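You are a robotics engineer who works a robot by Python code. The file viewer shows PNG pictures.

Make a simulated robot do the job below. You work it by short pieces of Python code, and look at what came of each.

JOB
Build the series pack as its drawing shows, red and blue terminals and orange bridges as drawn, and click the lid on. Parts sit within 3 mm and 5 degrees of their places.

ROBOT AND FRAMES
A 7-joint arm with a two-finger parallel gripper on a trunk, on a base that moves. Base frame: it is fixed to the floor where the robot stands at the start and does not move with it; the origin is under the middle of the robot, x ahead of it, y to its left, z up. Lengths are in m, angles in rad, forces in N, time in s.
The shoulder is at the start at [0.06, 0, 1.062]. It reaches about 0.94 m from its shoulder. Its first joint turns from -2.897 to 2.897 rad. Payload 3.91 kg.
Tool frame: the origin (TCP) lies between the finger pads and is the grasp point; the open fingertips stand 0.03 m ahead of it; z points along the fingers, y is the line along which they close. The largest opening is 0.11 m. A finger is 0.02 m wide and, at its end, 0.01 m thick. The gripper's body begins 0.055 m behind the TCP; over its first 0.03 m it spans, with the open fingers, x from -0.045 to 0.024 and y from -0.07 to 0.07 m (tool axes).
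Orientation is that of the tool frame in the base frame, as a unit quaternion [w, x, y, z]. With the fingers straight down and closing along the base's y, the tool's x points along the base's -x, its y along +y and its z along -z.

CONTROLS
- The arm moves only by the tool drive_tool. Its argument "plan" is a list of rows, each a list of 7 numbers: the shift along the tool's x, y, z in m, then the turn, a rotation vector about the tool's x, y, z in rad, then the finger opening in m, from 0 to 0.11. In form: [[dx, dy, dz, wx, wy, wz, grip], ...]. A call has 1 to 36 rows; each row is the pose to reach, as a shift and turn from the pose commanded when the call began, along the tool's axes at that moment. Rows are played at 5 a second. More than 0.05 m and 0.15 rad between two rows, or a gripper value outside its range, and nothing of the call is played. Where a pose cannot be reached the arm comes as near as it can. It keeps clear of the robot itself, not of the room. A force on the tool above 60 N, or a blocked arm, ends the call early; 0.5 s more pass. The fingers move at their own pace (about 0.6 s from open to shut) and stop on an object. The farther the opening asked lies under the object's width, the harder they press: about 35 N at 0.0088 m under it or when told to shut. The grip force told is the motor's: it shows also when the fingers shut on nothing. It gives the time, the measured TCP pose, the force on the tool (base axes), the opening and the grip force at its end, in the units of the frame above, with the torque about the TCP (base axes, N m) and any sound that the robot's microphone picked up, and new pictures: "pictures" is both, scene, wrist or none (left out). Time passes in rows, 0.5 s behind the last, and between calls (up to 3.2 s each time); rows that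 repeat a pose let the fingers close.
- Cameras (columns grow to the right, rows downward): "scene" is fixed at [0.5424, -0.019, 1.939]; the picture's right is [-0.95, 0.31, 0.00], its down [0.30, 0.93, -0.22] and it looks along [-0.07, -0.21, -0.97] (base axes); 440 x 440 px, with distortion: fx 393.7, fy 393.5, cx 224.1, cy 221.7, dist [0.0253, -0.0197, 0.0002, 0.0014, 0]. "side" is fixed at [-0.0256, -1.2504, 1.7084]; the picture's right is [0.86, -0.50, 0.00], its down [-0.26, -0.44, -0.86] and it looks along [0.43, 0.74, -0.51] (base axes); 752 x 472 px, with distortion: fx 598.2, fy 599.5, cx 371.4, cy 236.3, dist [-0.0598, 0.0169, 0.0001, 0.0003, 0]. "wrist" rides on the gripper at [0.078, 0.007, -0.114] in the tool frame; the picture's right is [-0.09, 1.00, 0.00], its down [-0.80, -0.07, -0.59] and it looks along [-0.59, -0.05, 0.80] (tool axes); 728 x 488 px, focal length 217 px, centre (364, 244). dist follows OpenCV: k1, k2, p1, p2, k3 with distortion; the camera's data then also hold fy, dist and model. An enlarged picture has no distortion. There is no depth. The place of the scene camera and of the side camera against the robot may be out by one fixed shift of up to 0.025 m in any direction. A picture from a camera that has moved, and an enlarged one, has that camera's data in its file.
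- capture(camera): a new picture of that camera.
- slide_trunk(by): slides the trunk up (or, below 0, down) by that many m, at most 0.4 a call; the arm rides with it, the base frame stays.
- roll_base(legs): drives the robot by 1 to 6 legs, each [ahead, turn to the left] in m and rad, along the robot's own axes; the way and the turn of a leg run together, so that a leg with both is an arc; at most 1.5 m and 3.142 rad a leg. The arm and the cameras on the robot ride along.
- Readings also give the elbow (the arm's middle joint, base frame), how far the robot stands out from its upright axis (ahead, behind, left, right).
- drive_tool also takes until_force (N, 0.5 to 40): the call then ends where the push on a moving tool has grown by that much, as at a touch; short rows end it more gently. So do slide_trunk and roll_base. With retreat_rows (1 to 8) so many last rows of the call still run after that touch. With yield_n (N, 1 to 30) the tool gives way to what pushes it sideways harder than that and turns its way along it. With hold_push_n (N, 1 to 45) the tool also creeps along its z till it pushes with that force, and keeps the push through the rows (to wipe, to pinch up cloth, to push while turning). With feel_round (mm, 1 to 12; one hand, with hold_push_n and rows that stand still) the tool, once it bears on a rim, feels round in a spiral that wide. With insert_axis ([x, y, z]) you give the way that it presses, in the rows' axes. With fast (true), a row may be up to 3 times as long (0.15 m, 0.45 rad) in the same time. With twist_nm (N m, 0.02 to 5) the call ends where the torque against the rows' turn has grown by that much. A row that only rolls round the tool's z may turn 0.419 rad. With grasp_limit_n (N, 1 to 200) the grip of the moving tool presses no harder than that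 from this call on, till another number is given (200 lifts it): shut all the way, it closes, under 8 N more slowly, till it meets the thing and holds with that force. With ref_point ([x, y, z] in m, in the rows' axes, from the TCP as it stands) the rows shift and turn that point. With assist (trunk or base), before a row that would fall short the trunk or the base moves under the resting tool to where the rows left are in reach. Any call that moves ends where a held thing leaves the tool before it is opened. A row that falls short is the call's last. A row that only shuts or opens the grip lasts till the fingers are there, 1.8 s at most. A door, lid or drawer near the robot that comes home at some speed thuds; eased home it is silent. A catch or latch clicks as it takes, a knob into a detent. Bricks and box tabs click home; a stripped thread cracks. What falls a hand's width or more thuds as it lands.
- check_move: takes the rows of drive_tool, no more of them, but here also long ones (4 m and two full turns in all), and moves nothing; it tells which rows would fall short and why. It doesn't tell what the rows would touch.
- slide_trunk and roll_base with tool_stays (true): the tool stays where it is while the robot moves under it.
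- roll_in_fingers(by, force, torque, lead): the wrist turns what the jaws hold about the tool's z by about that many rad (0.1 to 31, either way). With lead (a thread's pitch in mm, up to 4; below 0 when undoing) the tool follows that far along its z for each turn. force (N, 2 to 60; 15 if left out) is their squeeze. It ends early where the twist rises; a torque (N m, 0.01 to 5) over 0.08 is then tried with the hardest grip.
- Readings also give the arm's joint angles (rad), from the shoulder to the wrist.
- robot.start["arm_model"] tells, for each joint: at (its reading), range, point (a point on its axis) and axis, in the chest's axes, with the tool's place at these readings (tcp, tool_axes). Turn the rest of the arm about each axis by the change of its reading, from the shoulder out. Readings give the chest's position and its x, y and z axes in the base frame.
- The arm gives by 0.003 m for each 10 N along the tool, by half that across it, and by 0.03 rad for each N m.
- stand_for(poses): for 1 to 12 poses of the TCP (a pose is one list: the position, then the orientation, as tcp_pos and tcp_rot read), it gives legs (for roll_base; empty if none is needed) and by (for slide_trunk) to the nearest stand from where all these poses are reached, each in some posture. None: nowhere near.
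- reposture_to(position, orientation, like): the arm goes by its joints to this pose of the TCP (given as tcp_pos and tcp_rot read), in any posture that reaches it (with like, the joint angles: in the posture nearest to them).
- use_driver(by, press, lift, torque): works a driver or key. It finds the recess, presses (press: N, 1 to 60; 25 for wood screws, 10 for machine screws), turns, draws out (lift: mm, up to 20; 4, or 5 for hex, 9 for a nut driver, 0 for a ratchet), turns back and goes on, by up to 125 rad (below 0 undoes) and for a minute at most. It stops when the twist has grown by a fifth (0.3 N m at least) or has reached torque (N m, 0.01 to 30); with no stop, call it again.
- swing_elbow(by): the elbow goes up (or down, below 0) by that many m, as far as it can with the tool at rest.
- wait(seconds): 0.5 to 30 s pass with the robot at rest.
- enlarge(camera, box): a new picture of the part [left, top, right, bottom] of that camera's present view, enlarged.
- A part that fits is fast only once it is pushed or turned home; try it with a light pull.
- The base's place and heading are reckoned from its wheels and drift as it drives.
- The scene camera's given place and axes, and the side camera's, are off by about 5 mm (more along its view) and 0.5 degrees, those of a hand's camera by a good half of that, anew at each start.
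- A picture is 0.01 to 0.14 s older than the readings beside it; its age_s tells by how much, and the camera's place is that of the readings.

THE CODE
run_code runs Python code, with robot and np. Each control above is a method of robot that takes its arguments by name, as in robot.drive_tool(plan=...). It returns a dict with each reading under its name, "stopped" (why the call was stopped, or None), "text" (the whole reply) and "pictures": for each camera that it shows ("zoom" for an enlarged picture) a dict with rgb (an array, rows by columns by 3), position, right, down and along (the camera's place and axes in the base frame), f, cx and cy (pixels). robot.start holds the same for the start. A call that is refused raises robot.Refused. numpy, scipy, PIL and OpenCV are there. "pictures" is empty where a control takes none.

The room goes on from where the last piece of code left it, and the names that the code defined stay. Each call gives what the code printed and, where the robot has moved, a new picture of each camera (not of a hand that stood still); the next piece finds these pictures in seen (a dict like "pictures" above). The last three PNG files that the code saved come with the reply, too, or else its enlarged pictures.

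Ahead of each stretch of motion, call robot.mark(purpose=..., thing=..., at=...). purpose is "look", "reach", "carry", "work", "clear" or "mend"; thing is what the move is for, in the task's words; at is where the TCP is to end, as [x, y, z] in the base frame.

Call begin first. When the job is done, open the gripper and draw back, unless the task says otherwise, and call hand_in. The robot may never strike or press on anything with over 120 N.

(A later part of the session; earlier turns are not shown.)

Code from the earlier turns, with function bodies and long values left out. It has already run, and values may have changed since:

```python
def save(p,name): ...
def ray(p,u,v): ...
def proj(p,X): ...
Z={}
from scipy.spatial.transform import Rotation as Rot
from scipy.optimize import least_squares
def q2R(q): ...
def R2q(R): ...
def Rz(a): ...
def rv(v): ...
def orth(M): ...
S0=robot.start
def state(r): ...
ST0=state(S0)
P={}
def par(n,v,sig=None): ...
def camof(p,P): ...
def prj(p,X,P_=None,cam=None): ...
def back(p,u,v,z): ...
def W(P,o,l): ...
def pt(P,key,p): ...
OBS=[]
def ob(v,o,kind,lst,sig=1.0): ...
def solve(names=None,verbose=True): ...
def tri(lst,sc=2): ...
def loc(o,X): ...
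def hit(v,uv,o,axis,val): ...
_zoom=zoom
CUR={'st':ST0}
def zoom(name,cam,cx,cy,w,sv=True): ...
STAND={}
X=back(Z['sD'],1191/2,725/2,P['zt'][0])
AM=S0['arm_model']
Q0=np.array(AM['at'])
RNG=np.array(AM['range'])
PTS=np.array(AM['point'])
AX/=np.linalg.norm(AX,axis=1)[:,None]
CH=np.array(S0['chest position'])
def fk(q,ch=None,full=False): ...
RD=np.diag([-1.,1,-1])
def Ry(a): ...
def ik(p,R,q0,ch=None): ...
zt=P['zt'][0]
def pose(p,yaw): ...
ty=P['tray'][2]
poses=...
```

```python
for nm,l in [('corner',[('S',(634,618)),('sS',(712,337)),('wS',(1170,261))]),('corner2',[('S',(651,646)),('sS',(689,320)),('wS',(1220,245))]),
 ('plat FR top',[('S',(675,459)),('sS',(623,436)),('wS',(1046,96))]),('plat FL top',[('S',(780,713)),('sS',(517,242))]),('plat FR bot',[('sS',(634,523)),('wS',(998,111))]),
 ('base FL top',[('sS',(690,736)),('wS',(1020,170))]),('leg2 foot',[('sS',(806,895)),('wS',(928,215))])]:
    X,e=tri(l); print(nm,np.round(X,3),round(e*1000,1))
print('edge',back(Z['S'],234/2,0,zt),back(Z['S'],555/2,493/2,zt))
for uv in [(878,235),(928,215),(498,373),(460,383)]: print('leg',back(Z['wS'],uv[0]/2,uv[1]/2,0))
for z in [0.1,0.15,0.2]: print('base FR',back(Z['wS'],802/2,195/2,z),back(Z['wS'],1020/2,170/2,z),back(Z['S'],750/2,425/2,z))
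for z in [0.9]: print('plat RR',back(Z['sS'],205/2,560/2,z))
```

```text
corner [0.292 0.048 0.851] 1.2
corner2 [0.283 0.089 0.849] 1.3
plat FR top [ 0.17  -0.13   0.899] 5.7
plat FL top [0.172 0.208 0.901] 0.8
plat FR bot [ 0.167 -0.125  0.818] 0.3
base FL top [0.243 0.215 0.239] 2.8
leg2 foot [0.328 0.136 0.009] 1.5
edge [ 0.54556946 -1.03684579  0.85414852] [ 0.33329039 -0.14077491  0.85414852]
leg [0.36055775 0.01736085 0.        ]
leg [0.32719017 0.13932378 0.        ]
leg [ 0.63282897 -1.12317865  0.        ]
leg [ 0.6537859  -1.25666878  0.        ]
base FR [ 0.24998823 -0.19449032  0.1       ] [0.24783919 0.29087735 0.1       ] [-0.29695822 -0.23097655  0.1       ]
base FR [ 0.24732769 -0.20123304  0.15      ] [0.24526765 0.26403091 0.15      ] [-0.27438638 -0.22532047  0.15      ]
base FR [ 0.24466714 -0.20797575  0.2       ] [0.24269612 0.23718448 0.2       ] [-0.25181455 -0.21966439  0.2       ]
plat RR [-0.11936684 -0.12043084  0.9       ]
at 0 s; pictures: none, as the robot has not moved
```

```python
def rows_from(p0,R0,wps):
    return [[float(x) for x in np.r_[R0.T@(np.array(p)-p0),Rot.from_matrix(R0.T@R).as_rotvec(),g]] for p,R,g in wps]
TH=0.23
def virt(u,v,dz):
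    c=Rz(TH)@np.array([u,v,0])
    def f(p,yaw): return (Rz(-TH)@(np.array(p)-c)-[0,0,dz],Ry(yaw-TH),0.06)
    T={'A':(P['A'][:2],0.08,1.53),'B':(P['B'][:2],0.08,0.22),'C':(P['C'][:2],0.08,2.44),'b1':(P['b1'][:2],0.032,2.11),'b2':(P['b2'][:2],0.032,1.25),'lid':(P['lid'][:2],0.112,0.08),'trayR':(W(P,'tray',[0,-0.063,0])[:2],0.085,0.23),'trayb':(W(P,'tray',[0.03,0.03,0])[:2],0.11,1.8)}
    for k,(xy,z,yw) in T.items():
        w=[f(np.r_[xy,zt+z+0.12],yw),f(np.r_[xy,zt+z],yw)]
        r=robot.check_move(plan=rows_from(ST0['p'],RD,w)); print(k,np.round(w[1][0],3),r['text'])
    return r
r=virt(0.105,-0.37,0.085); print(r)
```

```text
A [0.346 0.271 0.849] every row is in reach
B [ 0.657 -0.049  0.849] every row is in reach
C [0.716 0.214 0.849] would fall short: row 1, 2 (row 1: joint 1 at its end (1 is at the shoulder); short by 0.059 m and 0.175 rad; another posture of the arm reaches the last pose; with assist the robot looks for a place from which the rows are in reach)
b1 [0.256 0.281 0.801] would fall short: row 1, 2 (row 1: joint 4 at its end (1 is at the shoulder); short by 0.34 m and 0.908 rad; another posture of the arm reaches the last pose; with assist the robot looks for a place from which the rows are in reach)
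b2 [0.57  0.275 0.801] every row is in reach
lid [0.405 0.075 0.881] every row is in reach
trayR [ 0.386 -0.335  0.854] every row is in reach
trayb [ 0.416 -0.242  0.879] every row is in reach
{'stopped': None, 'text': 'every row is in reach', 'every row is in reach': '', 'pictures': {}}
at 0 s; pictures: scene, wrist, side
```

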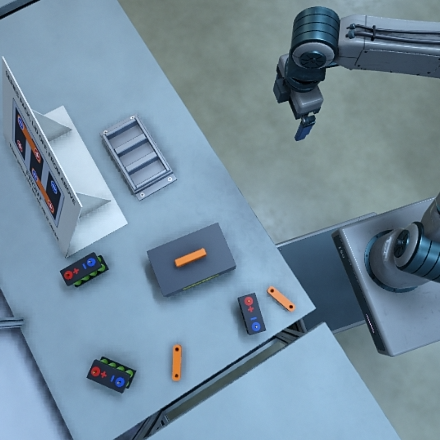

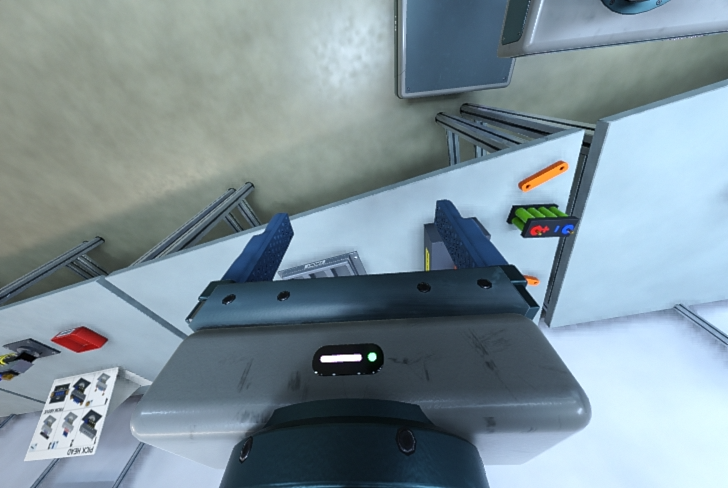

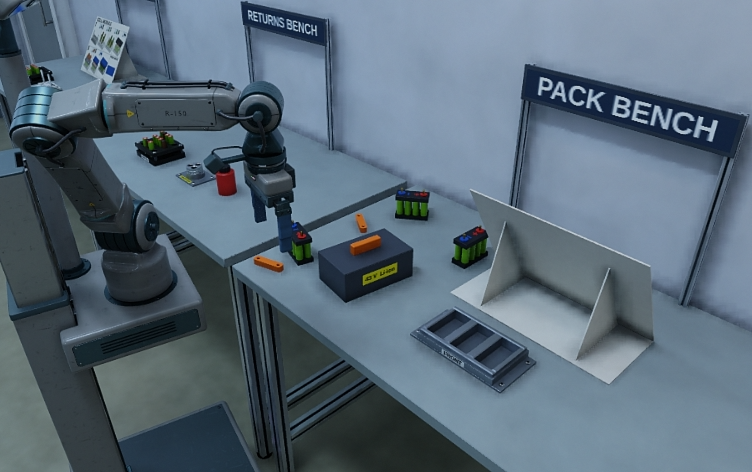

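```python
def ik_up(p,R,ch=None):
    ch=CH if ch is None else ch
    az=np.arctan2(p[1]-ch[1],p[0]-ch[0]-0.06); yw=np.arctan2(-R[1,0],-R[0,0])
    def f(x):
        q=np.array([x[0],x[1],0,x[2],x[3],x[4],x[5]]); pp,RR=fk(q,ch); return np.r_[pp-p,Rot.from_matrix(R@RR.T).as_rotvec()*0.3]
    s=least_squares(f,[-az,0.8,1.4,0,0.9,az-yw]); x=s.x
    return np.array([x[0],x[1],0,x[2],x[3],x[4],x[5]]),np.linalg.norm(s.fun)
u,v,dz=0.105,-0.36,0.08
c=Rz(TH)@np.array([u,v,0])
T={'A':(P['A'][:2],0.08,1.53),'B':(P['B'][:2],0.08,0.22),'C':(P['C'][:2],0.08,2.44),'b1':(P['b1'][:2],0.032,2.11),'b2':(P['b2'][:2],0.032,1.25),'lid':(P['lid'][:2],0.112,0.08),'trayR':(W(P,'tray',[0,-0.063,0])[:2],0.085,0.23),'trayb':(W(P,'tray',[-0.03,-0.03,0])[:2],0.11,1.8)}
for k,(xy,z,yw) in T.items():
    for h in (0,0.12):
        q,e=ik_up(Rz(-TH)@(np.r_[xy,zt+z+h]-c)-[0,0,dz],Ry(yw-TH)); print(k,h,np.round(q,2),round(e,4))
def simlegs(legs,x=0,y=0,h=0):
    out=[]
    for d,a in legs:
        for i in range(50):
            x+=d/50*np.cos(h+a/100);y+=d/50*np.sin(h+a/100);h+=a/50;out.append((x,y,h))
    return np.array(out)
def mk(x): return [[-0.13,x[0]],[x[1],0],[0.16*(TH-x[0]),TH-x[0]]]
s=least_squares(lambda x:simlegs(mk(x))[-1,:2]-c[:2],[-1.3,0.28]); LEGS=mk(s.x); print(LEGS,c)
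tr=simlegs(LEGS); n=np.array([np.cos(TH),np.sin(TH)])
def boxd(pt,x,y,h,hx,hy):
    l=np.abs(Rz(-h)[:2,:2]@(np.array(pt)-[x,y]))-[hx,hy]; return np.linalg.norm(np.maximum(l,0))
print('leg clearance',[min(boxd(l,*t,0.25,0.22) for t in tr)-0.03 for l in [(0.36,0.017),(0.328,0.137)]])
print('platform max u',max((np.array(t[:2])+Rz(t[2])[:2,:2]@np.array(k))@n for t in tr for k in [(0.175,0.21),(0.175,-0.13),(-0.125,0.21)]))
```

```text
A 0 [-0.74  0.53  0.    2.24 -0.    0.37 -0.56] 0.0
A 0.12 [-0.74  0.25  0.    2.19  0.    0.7  -0.56] 0.0
B 0 [ 0.1   0.89  0.    1.44  0.    0.81 -0.09] 0.0
B 0.12 [ 0.1   0.72  0.    1.39  0.    1.04 -0.09] 0.0
C 0 [-0.3   1.13  0.    0.93  0.    1.08 -1.91] 0.0
C 0.12 [-0.3   0.99  0.    0.85  0.    1.29 -1.91] 0.0
b1 0 [-0.95  0.61  0.    2.39 -0.    0.14 -0.93] 0.0
b1 0.12 [-0.95  0.26  0.    2.38 -0.    0.5  -0.93] 0.0
b2 0 [-0.48  0.93  0.    1.54  0.    0.67 -0.54] 0.0
b2 0.12 [-0.48  0.72  0.    1.53  0.    0.89 -0.54] 0.0
lid 0 [-0.19  0.39  0.    2.35  0.    0.4   0.34] 0.0
lid 0.12 [-0.19  0.11  0.    2.26  0.    0.77  0.34] 0.0
trayR 0 [ 0.81  0.65  0.    1.94  0.    0.55 -0.81] 0.0
trayR 0.12 [ 0.81  0.43  0.    1.89  0.    0.83 -0.81] 0.0
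trayb 0 [ 0.81  0.52  0.    2.1   0.    0.52 -2.38] 0.0
trayb 0.12 [ 0.81  0.29  0.    2.02  0.    0.84 -2.38] 0.0
[[-0.13, np.float64(-1.2594611827838018)], [np.float64(0.3061228478451813), 0], [np.float64(0.2383137892454083), np.float64(1.4894611827838018)]] [ 0.18430688 -0.32658226  0.        ]
leg clearance [np.float64(0.04448042024244492), np.float64(0.02384537054438362)]
platform max u 0.2869917185537563
at 0 s; pictures: none, as the robot has not moved
```

```python
at=Rz(TH)@ST0['p']+c+[0,0,0.065]
robot.mark(purpose='reach',thing='battery modules on the pack bench',at=[float(x) for x in at])
r=robot.slide_trunk(by=0.065); print(r['text'])
r=robot.roll_base(legs=[[float(a),float(b)] for a,b in LEGS]); print(r['text'])
LAST=r; CUR['st']=state(r)
```

```text
t: 1.4
tcp_pos: [0.2658, -0.3673, 1.2569]
tcp_rot: [-0.001, 0.0, 1.0, 0.0]
contact_force: [0.0, 0.1, 0.7]
moment: [0.0, -0.02, 0.02]
finger_gap: 0.1099
finger_force: 0.1
joint angles: [-0.925, -0.611, -1.433, 1.702, -0.604, 1.541, -0.457]
elbow: [-0.0393, -0.1923, 1.4402]
trunk travel left (down, up): [-0.572, 0.038]
robot x, y, heading: [-0.0003, -0.0013, -0.004]
stands out: [0.318, 0.25, 0.258, 0.437]
chest position: [-0.0003, -0.0001, 1.1258]
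chest axes: [[1.0, 0.0, 0.0], [0.0, 1.0, 0.0001], [0.0, -0.0001, 1.0]]
t: 10.2
tcp_pos: [0.5291, -0.63, 1.2563]
tcp_rot: [0.0, -0.108, 0.994, 0.0]
contact_force: [0.1, 0.0, 0.2]
moment: [0.01, -0.05, 0.05]
finger_gap: 0.1099
finger_force: 0.1
joint angles: [-0.923, -0.609, -1.431, 1.703, -0.604, 1.541, -0.459]
elbow: [0.1935, -0.5238, 1.4406]
trunk travel left (down, up): [-0.571, 0.039]
robot x, y, heading: [0.1886, -0.3296, 0.22]
stands out: [0.318, 0.25, 0.258, 0.437]
chest position: [0.1886, -0.3287, 1.1265]
chest axes: [[0.9764, 0.2158, 0.0002], [-0.2158, 0.9764, 0.0001], [-0.0001, -0.0001, 1.0]]
cut short: leg 3
at 10 s; pictures: scene, wrist, side
```

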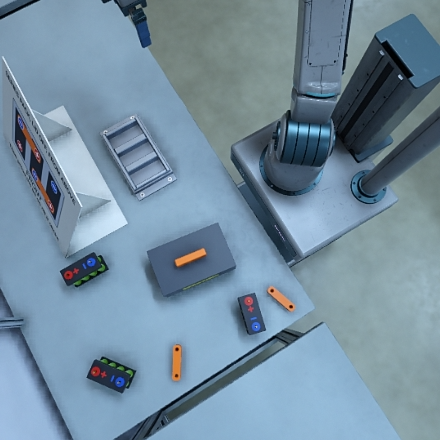

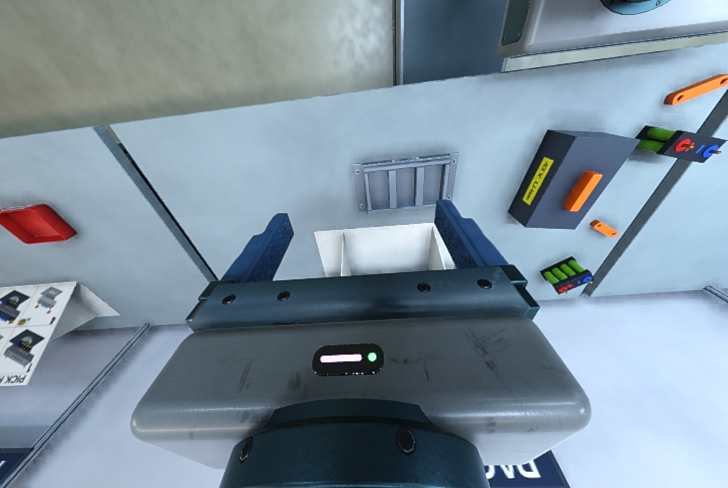

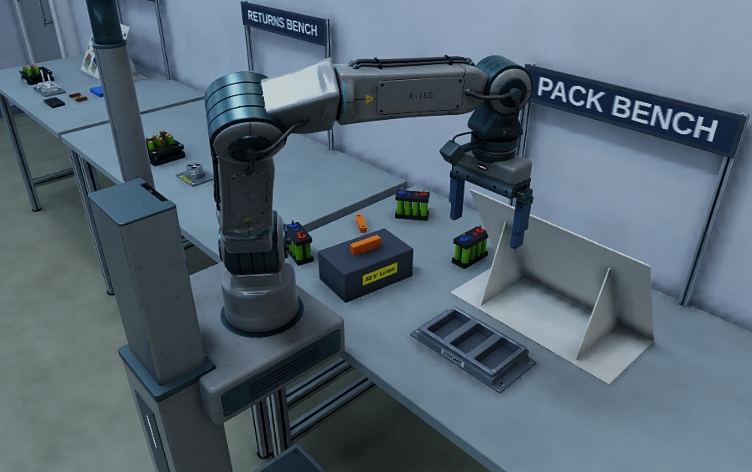

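```python
print({k:v for k,v in r.items() if k not in('pictures','text')})
def zoomat(name,cam,X,w,sv=True):
    p=dict(robot.capture(camera=cam)['pictures'][cam]); p['cam']=cam
    uv=prj(p,X); Wd,Hh={'scene':(440,440),'side':(752,472),'wrist':(728,488)}[cam]; h=w*Hh/Wd
    return zoom(name,cam,float(np.clip(uv[0],w/2,Wd-w/2)),float(np.clip(uv[1],h/2,Hh-h/2)),w,sv)
zoom('w1T','wrist',407,183,130); zoom('w1L','wrist',612,205,230); zoom('s1F','side',488,200,170)
for k in ['wT','w1T']:
    p=Z[k]; st=p['st']; print(st['R'].T@(p['position']-st['p']), st['R'].T@p['right'], st['R'].T@p['along'])
```

```text
{'stopped': None, 't': 10.2, 'tcp_pos': [0.5291, -0.63, 1.2563], 'tcp_rot': [0.0, -0.108, 0.994, 0.0], 'contact_force': [0.1, 0.0, 0.2], 'moment': [0.01, -0.05, 0.05], 'finger_gap': 0.1099, 'finger_force': 0.1, 'joint angles': [-0.923, -0.609, -1.431, 1.703, -0.604, 1.541, -0.459], 'elbow': [0.1935, -0.5238, 1.4406], 'trunk travel left (down, up)': [-0.571, 0.039], 'robot x, y, heading': [0.1886, -0.3296, 0.22], 'stands out': [0.318, 0.25, 0.258, 0.437], 'chest position': [0.1886, -0.3287, 1.1265], 'chest axes': [[0.9764, 0.2158, 0.0002], [-0.2158, 0.9764, 0.0001], [-0.0001, -0.0001, 1.0]], 'cut short': 'leg 3'}
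[ 0.07842264  0.0075     -0.11124338] [-0.08899942  0.996      -0.000378  ] [-0.59470561 -0.0528      0.80221219]
[ 0.08019498  0.00780549 -0.1144    ] [-0.08677926  0.99620909  0.0001    ] [-0.59231442 -0.05171726  0.804     ]
at 10 s; pictures: w1T.png, w1L.png, s1F.png
```

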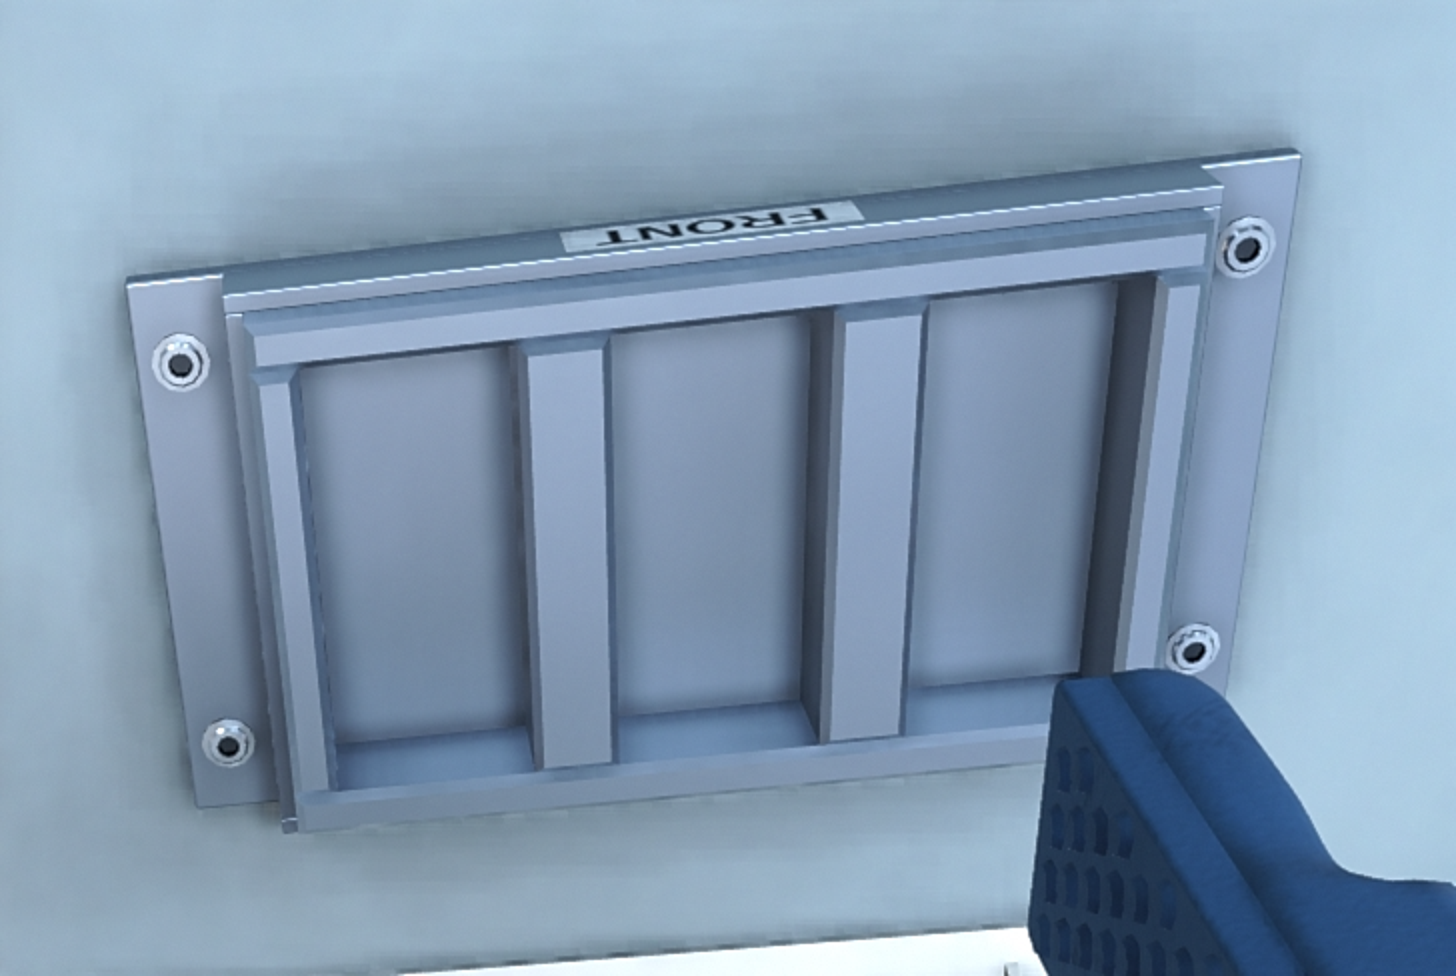

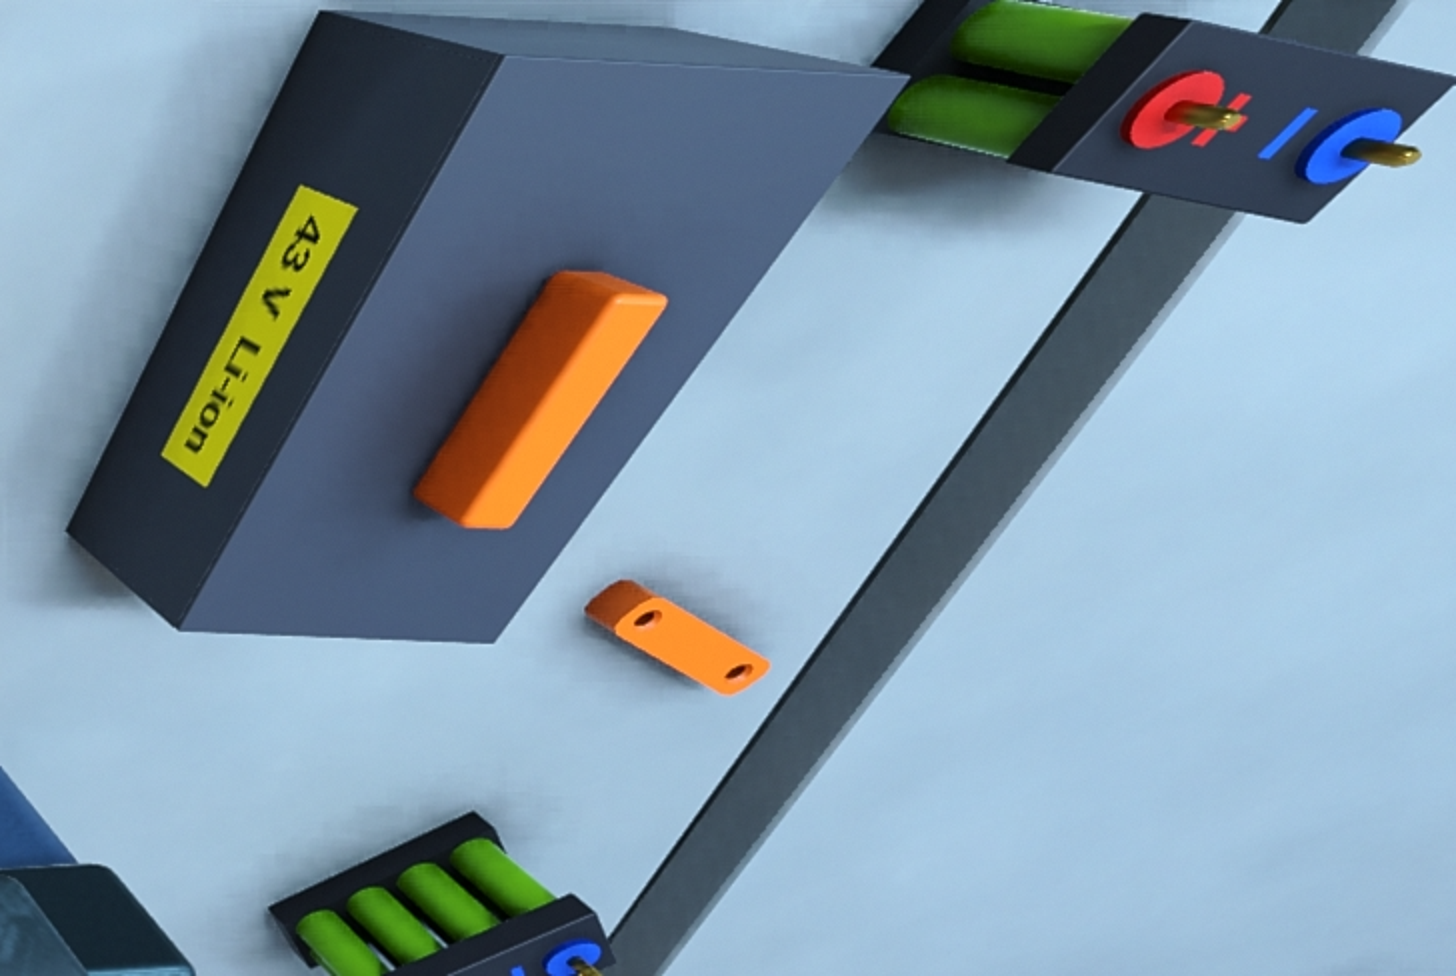

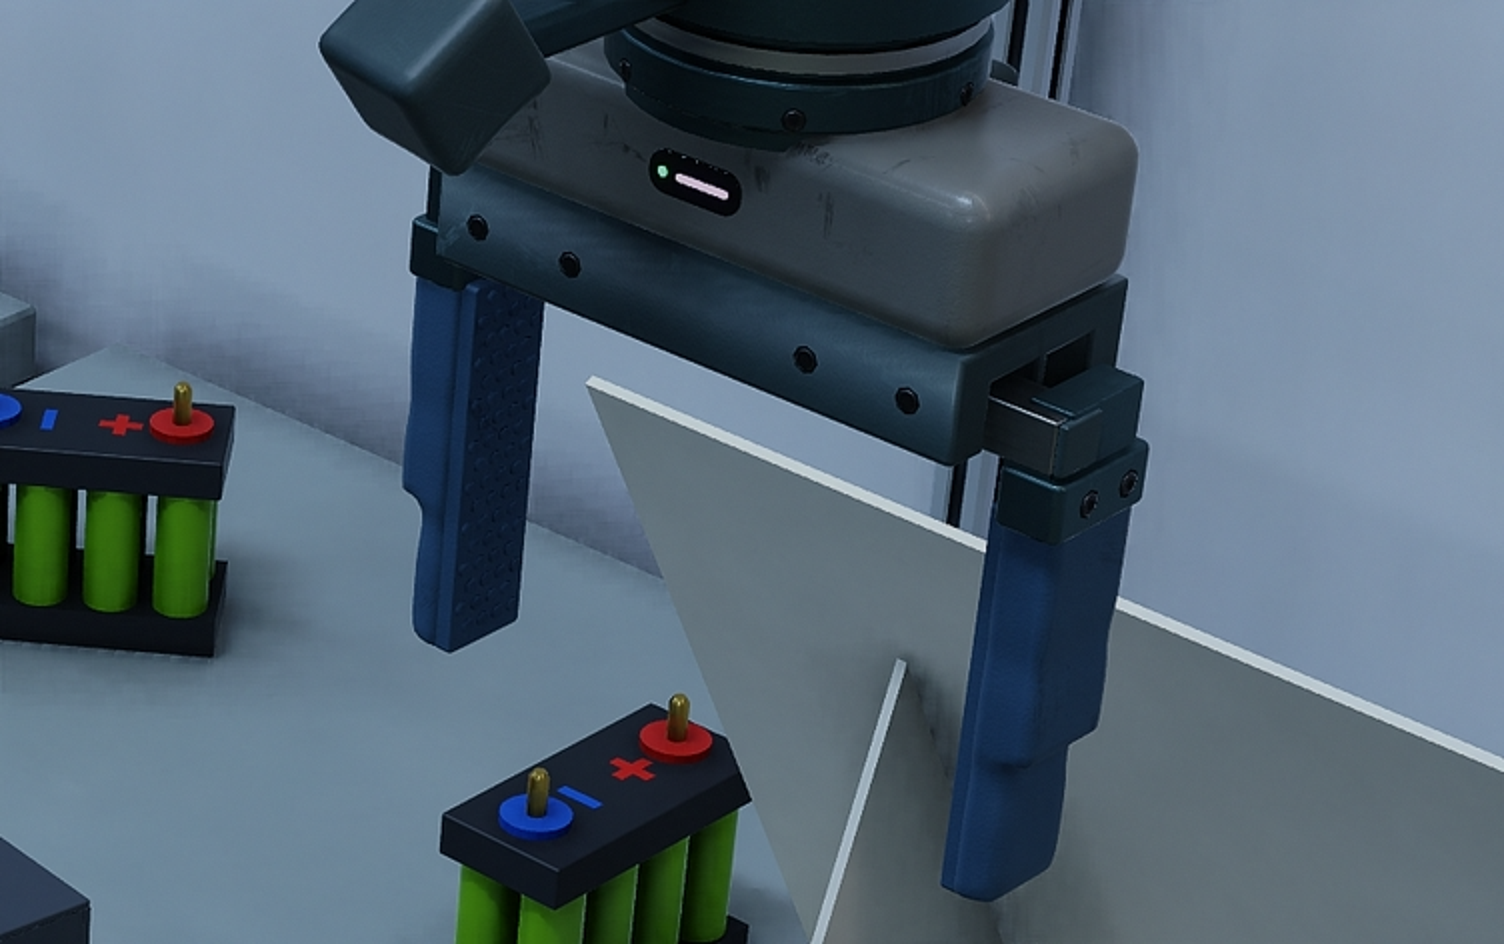

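```python
ST0['id']='s0'; ST1=CUR['st']; ST1['id']='s1'
SSIG=[0.0005]*3+[0.002]*3
par('s0',np.zeros(6),SSIG); par('s1',np.zeros(6),SSIG); par('odo',[0,0,0],[0.02,0.02,0.03])
MT=np.array([0.0785,0.0072,-0.114])
MR=orth(sum(Z[k]['st']['R'].T@np.stack([Z[k]['right'],Z[k]['down'],Z[k]['along']],1) for k in ['wT','w1T']))
P['wrist_t'][:]=0
def odo(P,t,R):
    Ro=Rz(P['odo'][2]); return Ro@t+np.r_[P['odo'][:2],0],Ro@R
def toolof(st,P):
    k=st['id']; t=st['p']+P[k][:3]; R=rv(P[k][3:])@st['R']
    return odo(P,t,R) if k=='s0' else (t,R)
def camof(p,P):
    c=p['cam']
    if c=='wrist':
        t,R=toolof(p['st'],P); t=t+R@(MT+P['wrist_t']); Rc=R@MR
    else:
        if 'Rc' not in p: p['Rc']=orth(np.stack([p['right'],p['down'],p['along']],1))
        t,Rc=odo(P,np.array(p['position'],float)+P['shift']+P[c+'_t'],p['Rc'])
    return t,Rc@rv(P[c+'_r']),p['f']*(1+P[c+'_f'][0])
def W(P,o,l,p=None):
    v=P[o]; l=np.array(l,float)
    if len(v)==3: return l@Rz(v[2]).T+np.array([v[0],v[1],P['zt'][0]])
    # 6-vectors: x,y,z,yaw,tilt x,tilt y ; names with h: are in the (upright) hand frame
    X=l@(rv([v[4],v[5],0])@Rz(v[3])).T+v[:3]
    if o.startswith('h:'):
        t,R=toolof(p['st'],P); X=X@(R@RD).T+t
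    return X
def pt(P,key,p):
    o=key[0]
    if key[1]=='c': m=P['mod']; return W(P,o,[key[2]*m[0],key[3]*m[1],key[4]*m[2]],p)
    if key[1]=='pin': m=P['mod']; return W(P,o,[key[2]*m[3],0,m[4]],p)
    if key[1]=='lc': m=P['lidd']; return W(P,o,[key[2]*m[0],key[3]*m[1],key[4]*m[2]],p)
    if key[1]=='h': m=P['brd']; return W(P,o,[key[2]*m[0],0,m[1]],p)
    if key[1]=='tc': m=P['trd']; return W(P,o,[key[2]*m[0],key[3]*m[1],m[2]])
    if key[1]=='ts': m=P['trd']; return W(P,o,[key[2]*m[3],key[3]*m[4],m[5]])
    if key[1]=='td': m=P['div']; return W(P,o,[key[2]*m[0],key[3]*(m[1]+key[4]*m[2]),m[3]])
    if key[1]=='tl': m=P['ledge']; return W(P,o,[key[2]*m[0],key[3]*m[1],m[2]])
    st=p['st']; t,R=toolof(st,P)
    if key[1]=='tip': l=[key[2]*P['tip'][0],key[3]*st['g']/2,P['tip'][1]]
    if key[1]=='gs': m=P['gs']; l=[m[0]*(key[4] if len(key)>4 else 1),key[2]*m[key[3]],m[3]]
    if key[1]=='fs': m=P['fs']; l=[key[2]*m[0],key[3]*(st['g']/2+m[1]),m[2]]
    return t+R@np.array(l)
par('div',[0.0456,0.0316,0.007,0.031],0.005); par('ledge',[0.0613,0.099,0.021],0.005)
ob('T','tray','td',[((-1,1,-1),(585,393)),((-1,1,1),(609,434)),((-1,-1,-1),(480,217)),((-1,-1,1),(503,258))])
ob('sT','tray','td',[((-1,1,-1),(484,389)),((-1,1,1),(432,354)),((-1,-1,-1),(744,553)),((-1,-1,1),(686,514))])
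ob('T','tray','tl',[((-1,-1),(436,47)),((1,-1),(67,247)),((-1,1),(767,590))]); ob('sT','tray','tl',[((-1,-1),(946,799)),((1,-1),(1336,486)),((-1,1),(146,286))])
ob('w1T','tray','tc',[((-1,-1),(127,286)),((-1,1),(1301,155)),((1,-1),(197,808))])
ob('w1T','tray','ts',[((-1,-1),(180,365)),((-1,1),(1247,248)),((1,-1),(228,746)),((1,1),(1194,651))])
ob('w1T','tray','td',[((-1,-1,-1),(527,356)),((-1,-1,1),(603,347)),((-1,1,-1),(847,321)),((-1,1,1),(922,314))])
ob('w1T','tray','tl',[((-1,-1),(224,296)),((-1,1),(1223,186))])
ob('w1L','lid','lc',[((-1,-1,0),(319,11)),((-1,-1,1),(503,55)),((-1,1,1),(910,74)),((1,-1,0),(66,531)),((1,-1,1),(179,630)),((1,1,1),(494,643))])
ob('w1L','A','c',[((1,1,1),(1054,173)),((-1,1,1),(1306,223)),((1,-1,1),(1189,19))])
ob('w1L','b2','h',[((-1,),(648,618)),((1,),(739,672))])
ob('w1L','C','c',[((1,-1,0),(268,909))],1e3)
OBS.pop()
ob('s1F','g','gs',[((1,1),(477,227)),((1,2),(569,264)),((-1,2),(804,359)),((-1,1),(907,400))])
ob('s1F','g','fs',[((1,-1),(1090,504)),((-1,-1),(1129,484))]); ob('s1F','g','tip',[((1,1),(450,654)),((-1,1),(517,621))],1.5)
ob('w1L','B','c',[],1)
solve()
print(prj(Z['w1L'],W(P,'C',[[1*.047,-.0215,0],[-.047,-.0215,0]]))*2,prj(Z['w1L'],W(P,'B',[[1*.047,-.0215,0],[-.047,-.0215,0]]))*2)
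```

```text
shift [-0.0107  0.0024 -0.0117] +- [0.0047 0.0064 0.005 ]
scene_t [-0.0041 -0.0081 -0.0016] +- [0.0049 0.0067 0.0046]
scene_r [-0.0052  0.0044  0.0025] +- [0.0018 0.0017 0.0023]
scene_f [0.0025] +- [0.0028]
side_t [ 0.0022  0.0091 -0.0001] +- [0.0048 0.007  0.0045]
side_r [ 0.0038 -0.0053 -0.0003] +- [0.0008 0.002  0.0013]
side_f [0.0008] +- [0.0023]
wrist_t [ 0.0025  0.0023 -0.0004] +- [0.0004 0.0002 0.001 ]
wrist_r [ 0.0036 -0.0031  0.0018] +- [0.0016 0.0015 0.0014]
wrist_f [-0.] +- [0.0015]
zt [0.8549] +- [0.002]
mod [0.0471 0.0214 0.0706 0.0316 0.0878 0.012 ] +- [0.0002 0.0001 0.0004 0.0002 0.0005 0.02  ]
A [ 0.4655  0.0018 -1.6087] +- [0.0017 0.0027 0.0034]
B [ 0.8416 -0.2371  0.2232] +- [0.002  0.0019 0.004 ]
C [ 0.838   0.0324 -0.6994] +- [0.0024 0.003  0.0038]
lid [ 0.5681 -0.1746  0.0828] +- [0.0014 0.002  0.003 ]
lidd [0.0979 0.0605 0.0785] +- [0.0004 0.0003 0.0005]
b1 [ 0.3763 -0.0092  2.1175] +- [0.0018 0.0027 0.0069]
b2 [0.6824 0.0578 1.2528] +- [0.0021 0.003  0.0075]
brd [0.0316 0.0151] +- [0.0002 0.0004]
tray [ 0.6306 -0.5159  0.2331] +- [0.001  0.0009 0.0027]
trd [0.0612 0.1195 0.0048 0.0445 0.11   0.0085] +- [0.0003 0.0005 0.0005 0.0002 0.0005 0.0005]
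gs [ 0.0229  0.0453  0.0249 -0.0629] +- [0.0002 0.0002 0.0002 0.001 ]
fs [ 0.0054  0.0157 -0.0477] +- [0.0001 0.0005 0.001 ]
tip [0.0094 0.03  ] +- [0.0002 0.0009]
s0 [ 0.     -0.     -0.0001 -0.0005 -0.0006 -0.    ] +- [0.0005 0.0005 0.0004 0.0011 0.0015 0.0019]
s1 [-0.      0.      0.0001 -0.0007  0.0013 -0.    ] +- [0.0005 0.0005 0.0004 0.0011 0.0015 0.002 ]
odo [ 0.0045 -0.006   0.0043] +- [0.002  0.0019 0.0028]
div [ 0.046   0.0317 -0.0011  0.0308] +- [0.0011 0.002  0.0021 0.0031]
ledge [0.0613 0.0988 0.0209] +- [0.0003 0.0004 0.0005]
rms 2.859723822074134
wA ('A', 'c', -1, -1, 0) [-2.1  0.1]
wA ('A', 'pin', -1) [1.1 1.9]
wT ('tray', 'ts', -1, -1) [2.  0.3]
T ('tray', 'td', -1, 1, -1) [ 8.7 11.8]
T ('tray', 'td', -1, 1, 1) [ -5.2 -11.8]
T ('tray', 'td', -1, -1, -1) [5.8 9. ]
T ('tray', 'td', -1, -1, 1) [-3.8 -8.5]
sT ('tray', 'td', -1, 1, -1) [-17.   -9.7]
sT ('tray', 'td', -1, 1, 1) [13.4 10.5]
sT ('tray', 'td', -1, -1, -1) [-13.8  -7.8]
sT ('tray', 'td', -1, -1, 1) [10.6  8.8]
w1T ('tray', 'td', -1, -1, -1) [15.9 -1.8]
w1T ('tray', 'td', -1, -1, 1) [-16.6   2.1]
w1T ('tray', 'td', -1, 1, -1) [21.6 -2.1]
w1T ('tray', 'td', -1, 1, 1) [-21.6   2. ]
w1L ('A', 'c', 1, 1, 1) [-2.3 -0.6]
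[[267.9049094  905.75710743]
 [473.55036723 809.48682367]] [[-193.68648646  908.95764482]
 [-157.89212453  764.41999468]]
at 10 s; pictures: none, as the robot has not moved
```

```python
_pt=pt
def pt(P,key,p):
    if key[1]=='td': m=P['div']; return W(P,key[0],[key[2]*m[0],key[3]*m[1]+key[4]*m[2],m[3]])
    return _pt(P,key,p)
solve(verbose=False)
for k in ['zt','tray','div','A','wrist_t']: print(k,np.round(P[k],4))
zt=P['zt'][0]
def chest(r): return np.array(r['chest position']),orth(np.array(r['chest axes']).T)
CHP,CHR=chest(LAST)
def fkw(q):
    p,R,pts,_=fk(q,np.zeros(3),True); return CHR@p+CHP,CHR@R,pts@CHR.T+CHP
def ikw(p,R): return ik_up(CHR.T@(p-CHP),CHR.T@R,np.zeros(3))
preA=np.r_[P['A'][:2],zt+0.17]; yA=P['A'][2]+np.pi
qA,e=ikw(preA,Ry(yA)); print(qA,e)
for s in np.linspace(0,1,11):
    p,R,pts=fkw(ST1['q']+(qA-ST1['q'])*s); print(round(s,1),np.round(p,3),np.round(R[:,2],2),'elbow',np.round(pts[3],3))
```

```text
zt [0.8549]
tray [ 0.6306 -0.516   0.233 ]
div [0.0456 0.0317 0.0073 0.0309]
A [ 0.4656  0.0017 -1.609 ]
wrist_t [ 0.0025  0.0023 -0.0004]
[-0.75058281  0.27552948  0.          2.20134235  0.00011351  0.66492468 -0.56454784] 2.4067933043467505e-09
0.0 [ 0.528 -0.63   1.257] [ 0. -0. -1.] elbow [ 0.192 -0.525  1.441]
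0.1 [ 0.567 -0.563  1.284] [ 0.09 -0.06 -0.99] elbow [ 0.202 -0.494  1.461]
0.2 [ 0.598 -0.488  1.298] [ 0.17 -0.09 -0.98] elbow [ 0.213 -0.461  1.478]
0.3 [ 0.62  -0.408  1.298] [ 0.22 -0.1  -0.97] elbow [ 0.225 -0.427  1.491]
0.4 [ 0.631 -0.328  1.284] [ 0.25 -0.09 -0.96] elbow [ 0.238 -0.393  1.501]
0.5 [ 0.631 -0.251  1.258] [ 0.26 -0.08 -0.96] elbow [ 0.251 -0.358  1.506]
0.6 [ 0.619 -0.18   1.22 ] [ 0.25 -0.06 -0.97] elbow [ 0.266 -0.325  1.508]
0.7 [ 0.596 -0.117  1.175] [ 0.21 -0.03 -0.98] elbow [ 0.281 -0.291  1.506]
0.8 [ 0.562 -0.066  1.125] [ 0.16 -0.02 -0.99] elbow [ 0.296 -0.26   1.501]
0.9 [ 0.518 -0.026  1.074] [ 0.09 -0.01 -1.  ] elbow [ 0.311 -0.229  1.493]
1.0 [0.466 0.002 1.025] [ 0. -0. -1.] elbow [ 0.326 -0.201  1.482]
at 10 s; pictures: none, as the robot has not moved
```

```python
NS=[1]; CMD={}
def after(r,show=True):
    global LAST,CHP,CHR
    LAST=r; NS[0]+=1; st=state(r); st['id']='s%d'%NS[0]; CUR['st']=st; CHP,CHR=chest(r)
    st['cmd']=(CMD['p'].copy(),CMD['R'].copy())
    if show:
        skip=('chest','stands out','robot x')
        print(' | '.join(l for l in r['text'].split('\n') if not l.startswith(skip)))
        print('   ',st['id'],'meas-cmd mm',np.round((st['p']-CMD['p'])*1000,1),'mrad',np.round(Rot.from_matrix(st['R']@CMD['R'].T).as_rotvec()*1000,1),'stopped',r['stopped'])
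    return r
def usestop():
    k=CUR['st']['id']
    if k not in P: par(k,np.zeros(6),SSIG)
def zoomat(name,cam,X,w,sv=True):
    usestop()
    p=dict(S0['pictures'][cam]); p['cam']=cam; p['st']=CUR['st']
    uv=prj(p,X); Wd,Hh={'scene':(440,440),'side':(752,472),'wrist':(728,488)}[cam]; h=w*Hh/Wd
    return zoom(name,cam,float(np.clip(uv[0],w/2,Wd-w/2)),float(np.clip(uv[1],h/2,Hh-h/2)),w,sv)
def mark(purpose,thing,at): robot.mark(purpose=purpose,thing=thing,at=[round(float(x),4) for x in at])
preA=np.r_[P['A'][:2],zt+0.15]
mark('reach','first battery module',np.r_[P['A'][:2],zt+0.077])
CMD.update(p=preA,R=Ry(yA),g=0.11)
qA,e=ikw(preA,Ry(yA))
r=after(robot.reposture_to(position=[float(x) for x in preA],orientation=R2q(Ry(yA)),like=[float(x) for x in qA]))
zoomat('w2','wrist',W(P,'A',[0,0,0.05]),330); zoomat('s2','side',preA+[0,0,0.0],190)
```

```text
t: 13.2 | tcp_pos: [0.4651, 0.0007, 1.0047] | tcp_rot: [0.002, -0.692, 0.722, 0.001] | contact_force: [-0.6, 0.1, -0.3] | moment: [-0.01, -0.01, 0.01] | finger_gap: 0.1099 | finger_force: 0.1 | joint angles: [-0.731, 0.314, 0.023, 2.224, -0.012, 0.6, -0.55] | elbow: [0.3385, -0.1892, 1.4735] | trunk travel left (down, up): [-0.571, 0.039]
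    s2 meas-cmd mm [-0.5 -1.  -0.2] mrad [ 4.2 -1.5 -4.2] stopped None
at 13 s; pictures: scene, wrist, side, w2.png, s2.png
```

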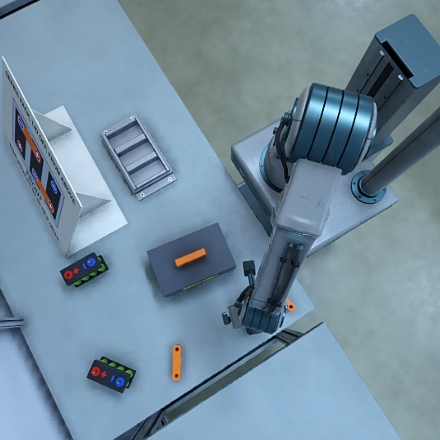

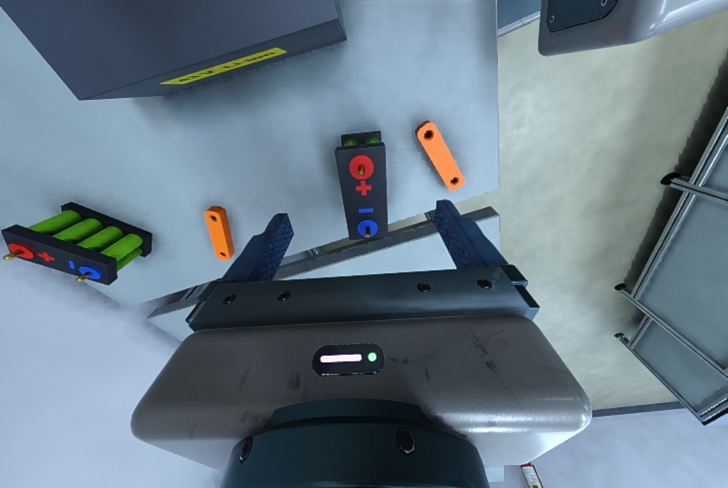

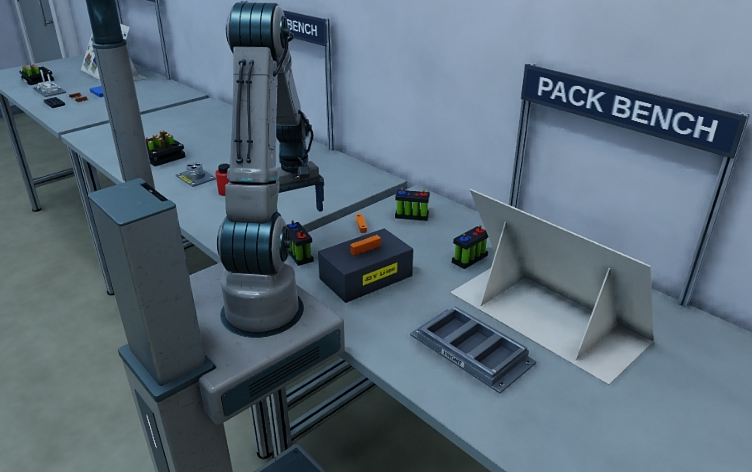

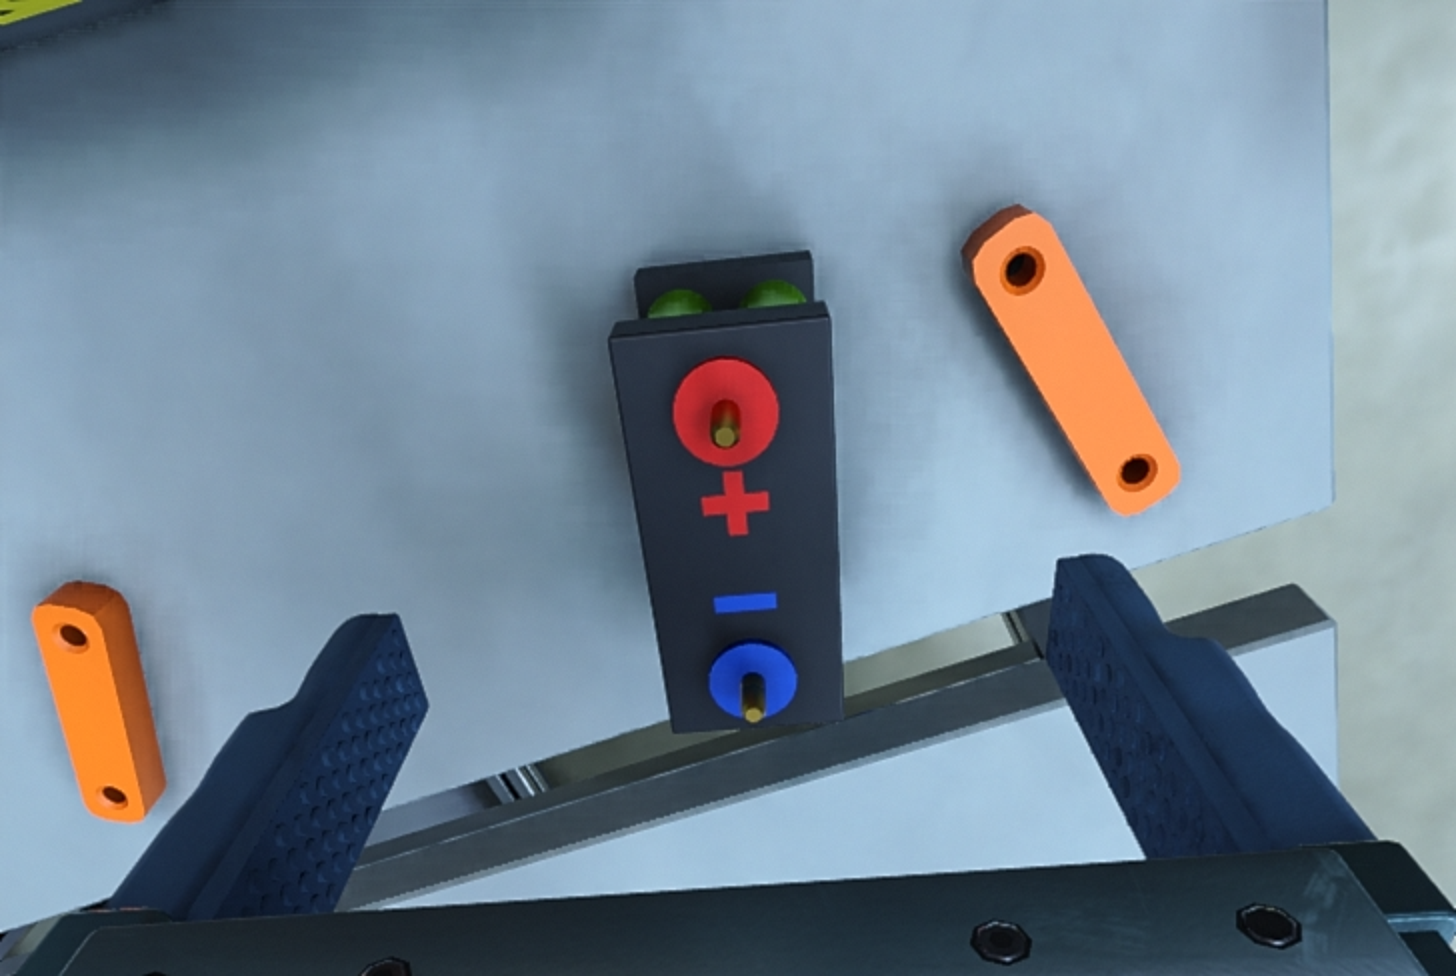

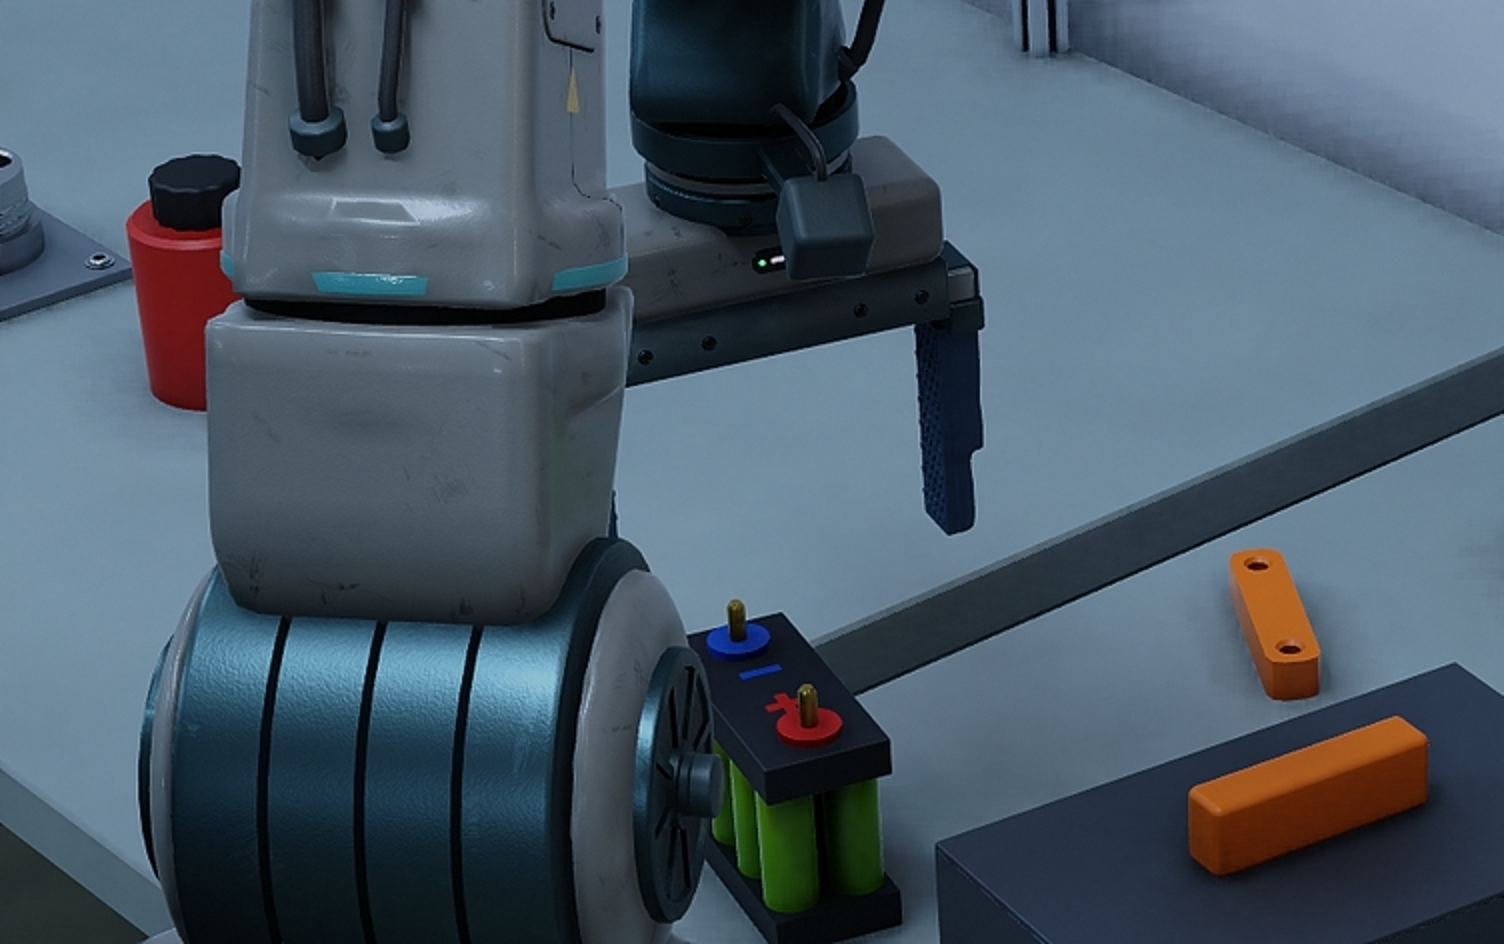

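```python
ob('w2','A','c',[((1,1,1),(608,339)),((1,-1,1),(831,317)),((-1,1,1),(672,733)),((-1,-1,1),(843,723)),((1,1,0),(637,268)),((1,-1,0),(809,250))]); ob('w2','A','pin',[((1,),(726,437)),((-1,),(754,715))])
ob('w2','b1','h',[((-1,),(1023,271)),((1,),(1137,473))]); ob('w2','b2','h',[((-1,),(70,637)),((1,),(112,797))])
ob('s2','g','gs',[((1,1),(645,357)),((1,2),(709,343)),((-1,2),(860,311)),((-1,1),(921,297))])
n0=len(OBS)-16
for v,k,uv,s in OBS[n0:]: print(v,k,np.round(prj(Z[v],pt(P,k,Z[v]))-uv,1))
solve()
zoom('w2b','wrist',200,165,400)
```

```text
w2 ('A', 'c', 1, 1, 1) [-10.7 -21.5]
w2 ('A', 'c', 1, -1, 1) [ -6.8 -22.6]
w2 ('A', 'c', -1, 1, 1) [ -6.4 -10.2]
w2 ('A', 'c', -1, -1, 1) [ -4.  -12.1]
w2 ('A', 'c', 1, 1, 0) [ -6.7 -17. ]
w2 ('A', 'c', 1, -1, 0) [ -5.3 -17.4]
w2 ('A', 'pin', 1) [ -8.9 -19.8]
w2 ('A', 'pin', -1) [ -6.6 -12.1]
w2 ('b1', 'h', -1) [ -2.1 -19.1]
w2 ('b1', 'h', 1) [  0.5 -14.3]
w2 ('b2', 'h', -1) [-12.9  -9.8]
w2 ('b2', 'h', 1) [-11.   -7.2]
s2 ('g', 'gs', 1, 1) [-7.2 -0.5]
s2 ('g', 'gs', 1, 2) [-7.4 -0.4]
s2 ('g', 'gs', -1, 2) [-7.2 -0.8]
s2 ('g', 'gs', -1, 1) [-7.1 -0.4]
shift [-0.0109 -0.0002 -0.0054] +- [0.0044 0.0044 0.0045]
scene_t [-0.0014 -0.002   0.0007] +- [0.0044 0.0046 0.0045]
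scene_r [-0.0066  0.004   0.0025] +- [0.0016 0.0016 0.0021]
scene_f [0.0023] +- [0.0027]
side_t [-0.0002  0.0019 -0.0016] +- [0.0044 0.0046 0.0045]
side_r [ 0.0038 -0.0056 -0.0001] +- [0.0007 0.0019 0.0012]
side_f [-0.0004] +- [0.0022]
wrist_t [ 0.0031  0.0023 -0.0013] +- [0.0004 0.0002 0.001 ]
wrist_r [ 0.0038 -0.0024  0.0013] +- [0.0014 0.0014 0.0011]
wrist_f [-0.0001] +- [0.0014]
zt [0.8498] +- [0.0012]
mod [0.0477 0.0217 0.0716 0.032  0.0889 0.012 ] +- [0.0001 0.0001 0.0002 0.0001 0.0003 0.02  ]
A [ 0.4641  0.0103 -1.6082] +- [0.0006 0.0007 0.0023]
B [ 0.8453 -0.2313  0.2239] +- [0.0008 0.0007 0.0033]
C [ 0.8415  0.0417 -0.6988] +- [0.0009 0.001  0.003 ]
lid [ 0.5682 -0.1682  0.0838] +- [0.0005 0.0006 0.0019]
lidd [0.0992 0.0613 0.0795] +- [0.0002 0.0002 0.0003]
b1 [ 0.3738 -0.0008  2.1174] +- [0.0006 0.0007 0.0056]
b2 [0.6838 0.0673 1.2542] +- [0.0008 0.0009 0.0064]
brd [0.032  0.0153] +- [0.0001 0.0003]
tray [ 0.6319 -0.5139  0.2341] +- [0.0007 0.0006 0.0015]
trd [0.0619 0.1209 0.0047 0.045  0.1114 0.0085] +- [0.0002 0.0002 0.0005 0.0002 0.0002 0.0005]
gs [ 0.0229  0.0458  0.0251 -0.0633] +- [0.0002 0.0002 0.0001 0.001 ]
fs [ 0.0055  0.0169 -0.0482] +- [0.0001 0.0004 0.001 ]
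tip [0.0095 0.0301] +- [0.0002 0.001 ]
s0 [ 0.     -0.     -0.0004 -0.0002 -0.0003  0.    ] +- [0.0005 0.0005 0.0004 0.0011 0.0013 0.0018]
s1 [-0.0002  0.0003  0.0004 -0.0006  0.0008  0.0005] +- [0.0005 0.0005 0.0004 0.0011 0.0013 0.0013]
odo [ 0.0006 -0.0031  0.0051] +- [0.0011 0.0011 0.0022]
div [0.0462 0.0321 0.0074 0.0311] +- [0.0002 0.0002 0.0002 0.0005]
ledge [0.062 0.1   0.021] +- [0.0002 0.0002 0.0005]
s2 [ 0.0002 -0.0003 -0.     -0.001  -0.0008  0.0012] +- [0.0005 0.0005 0.0004 0.0018 0.0015 0.0016]
rms 0.5615381641948196
wA ('A', 'c', -1, -1, 0) [-2.3  0.2]
wA ('A', 'pin', -1) [1.  1.8]
wF ('g', 'tip', -1, 1) [-2.1  1.9]
sT ('tray', 'td', -1, 1, 1) [-2.3 -0.3]
w1L ('A', 'c', 1, 1, 1) [-2.1 -0.7]
w1L ('A', 'c', 1, -1, 1) [ 2.1 -0.3]
at 13 s; pictures: w2b.png
```

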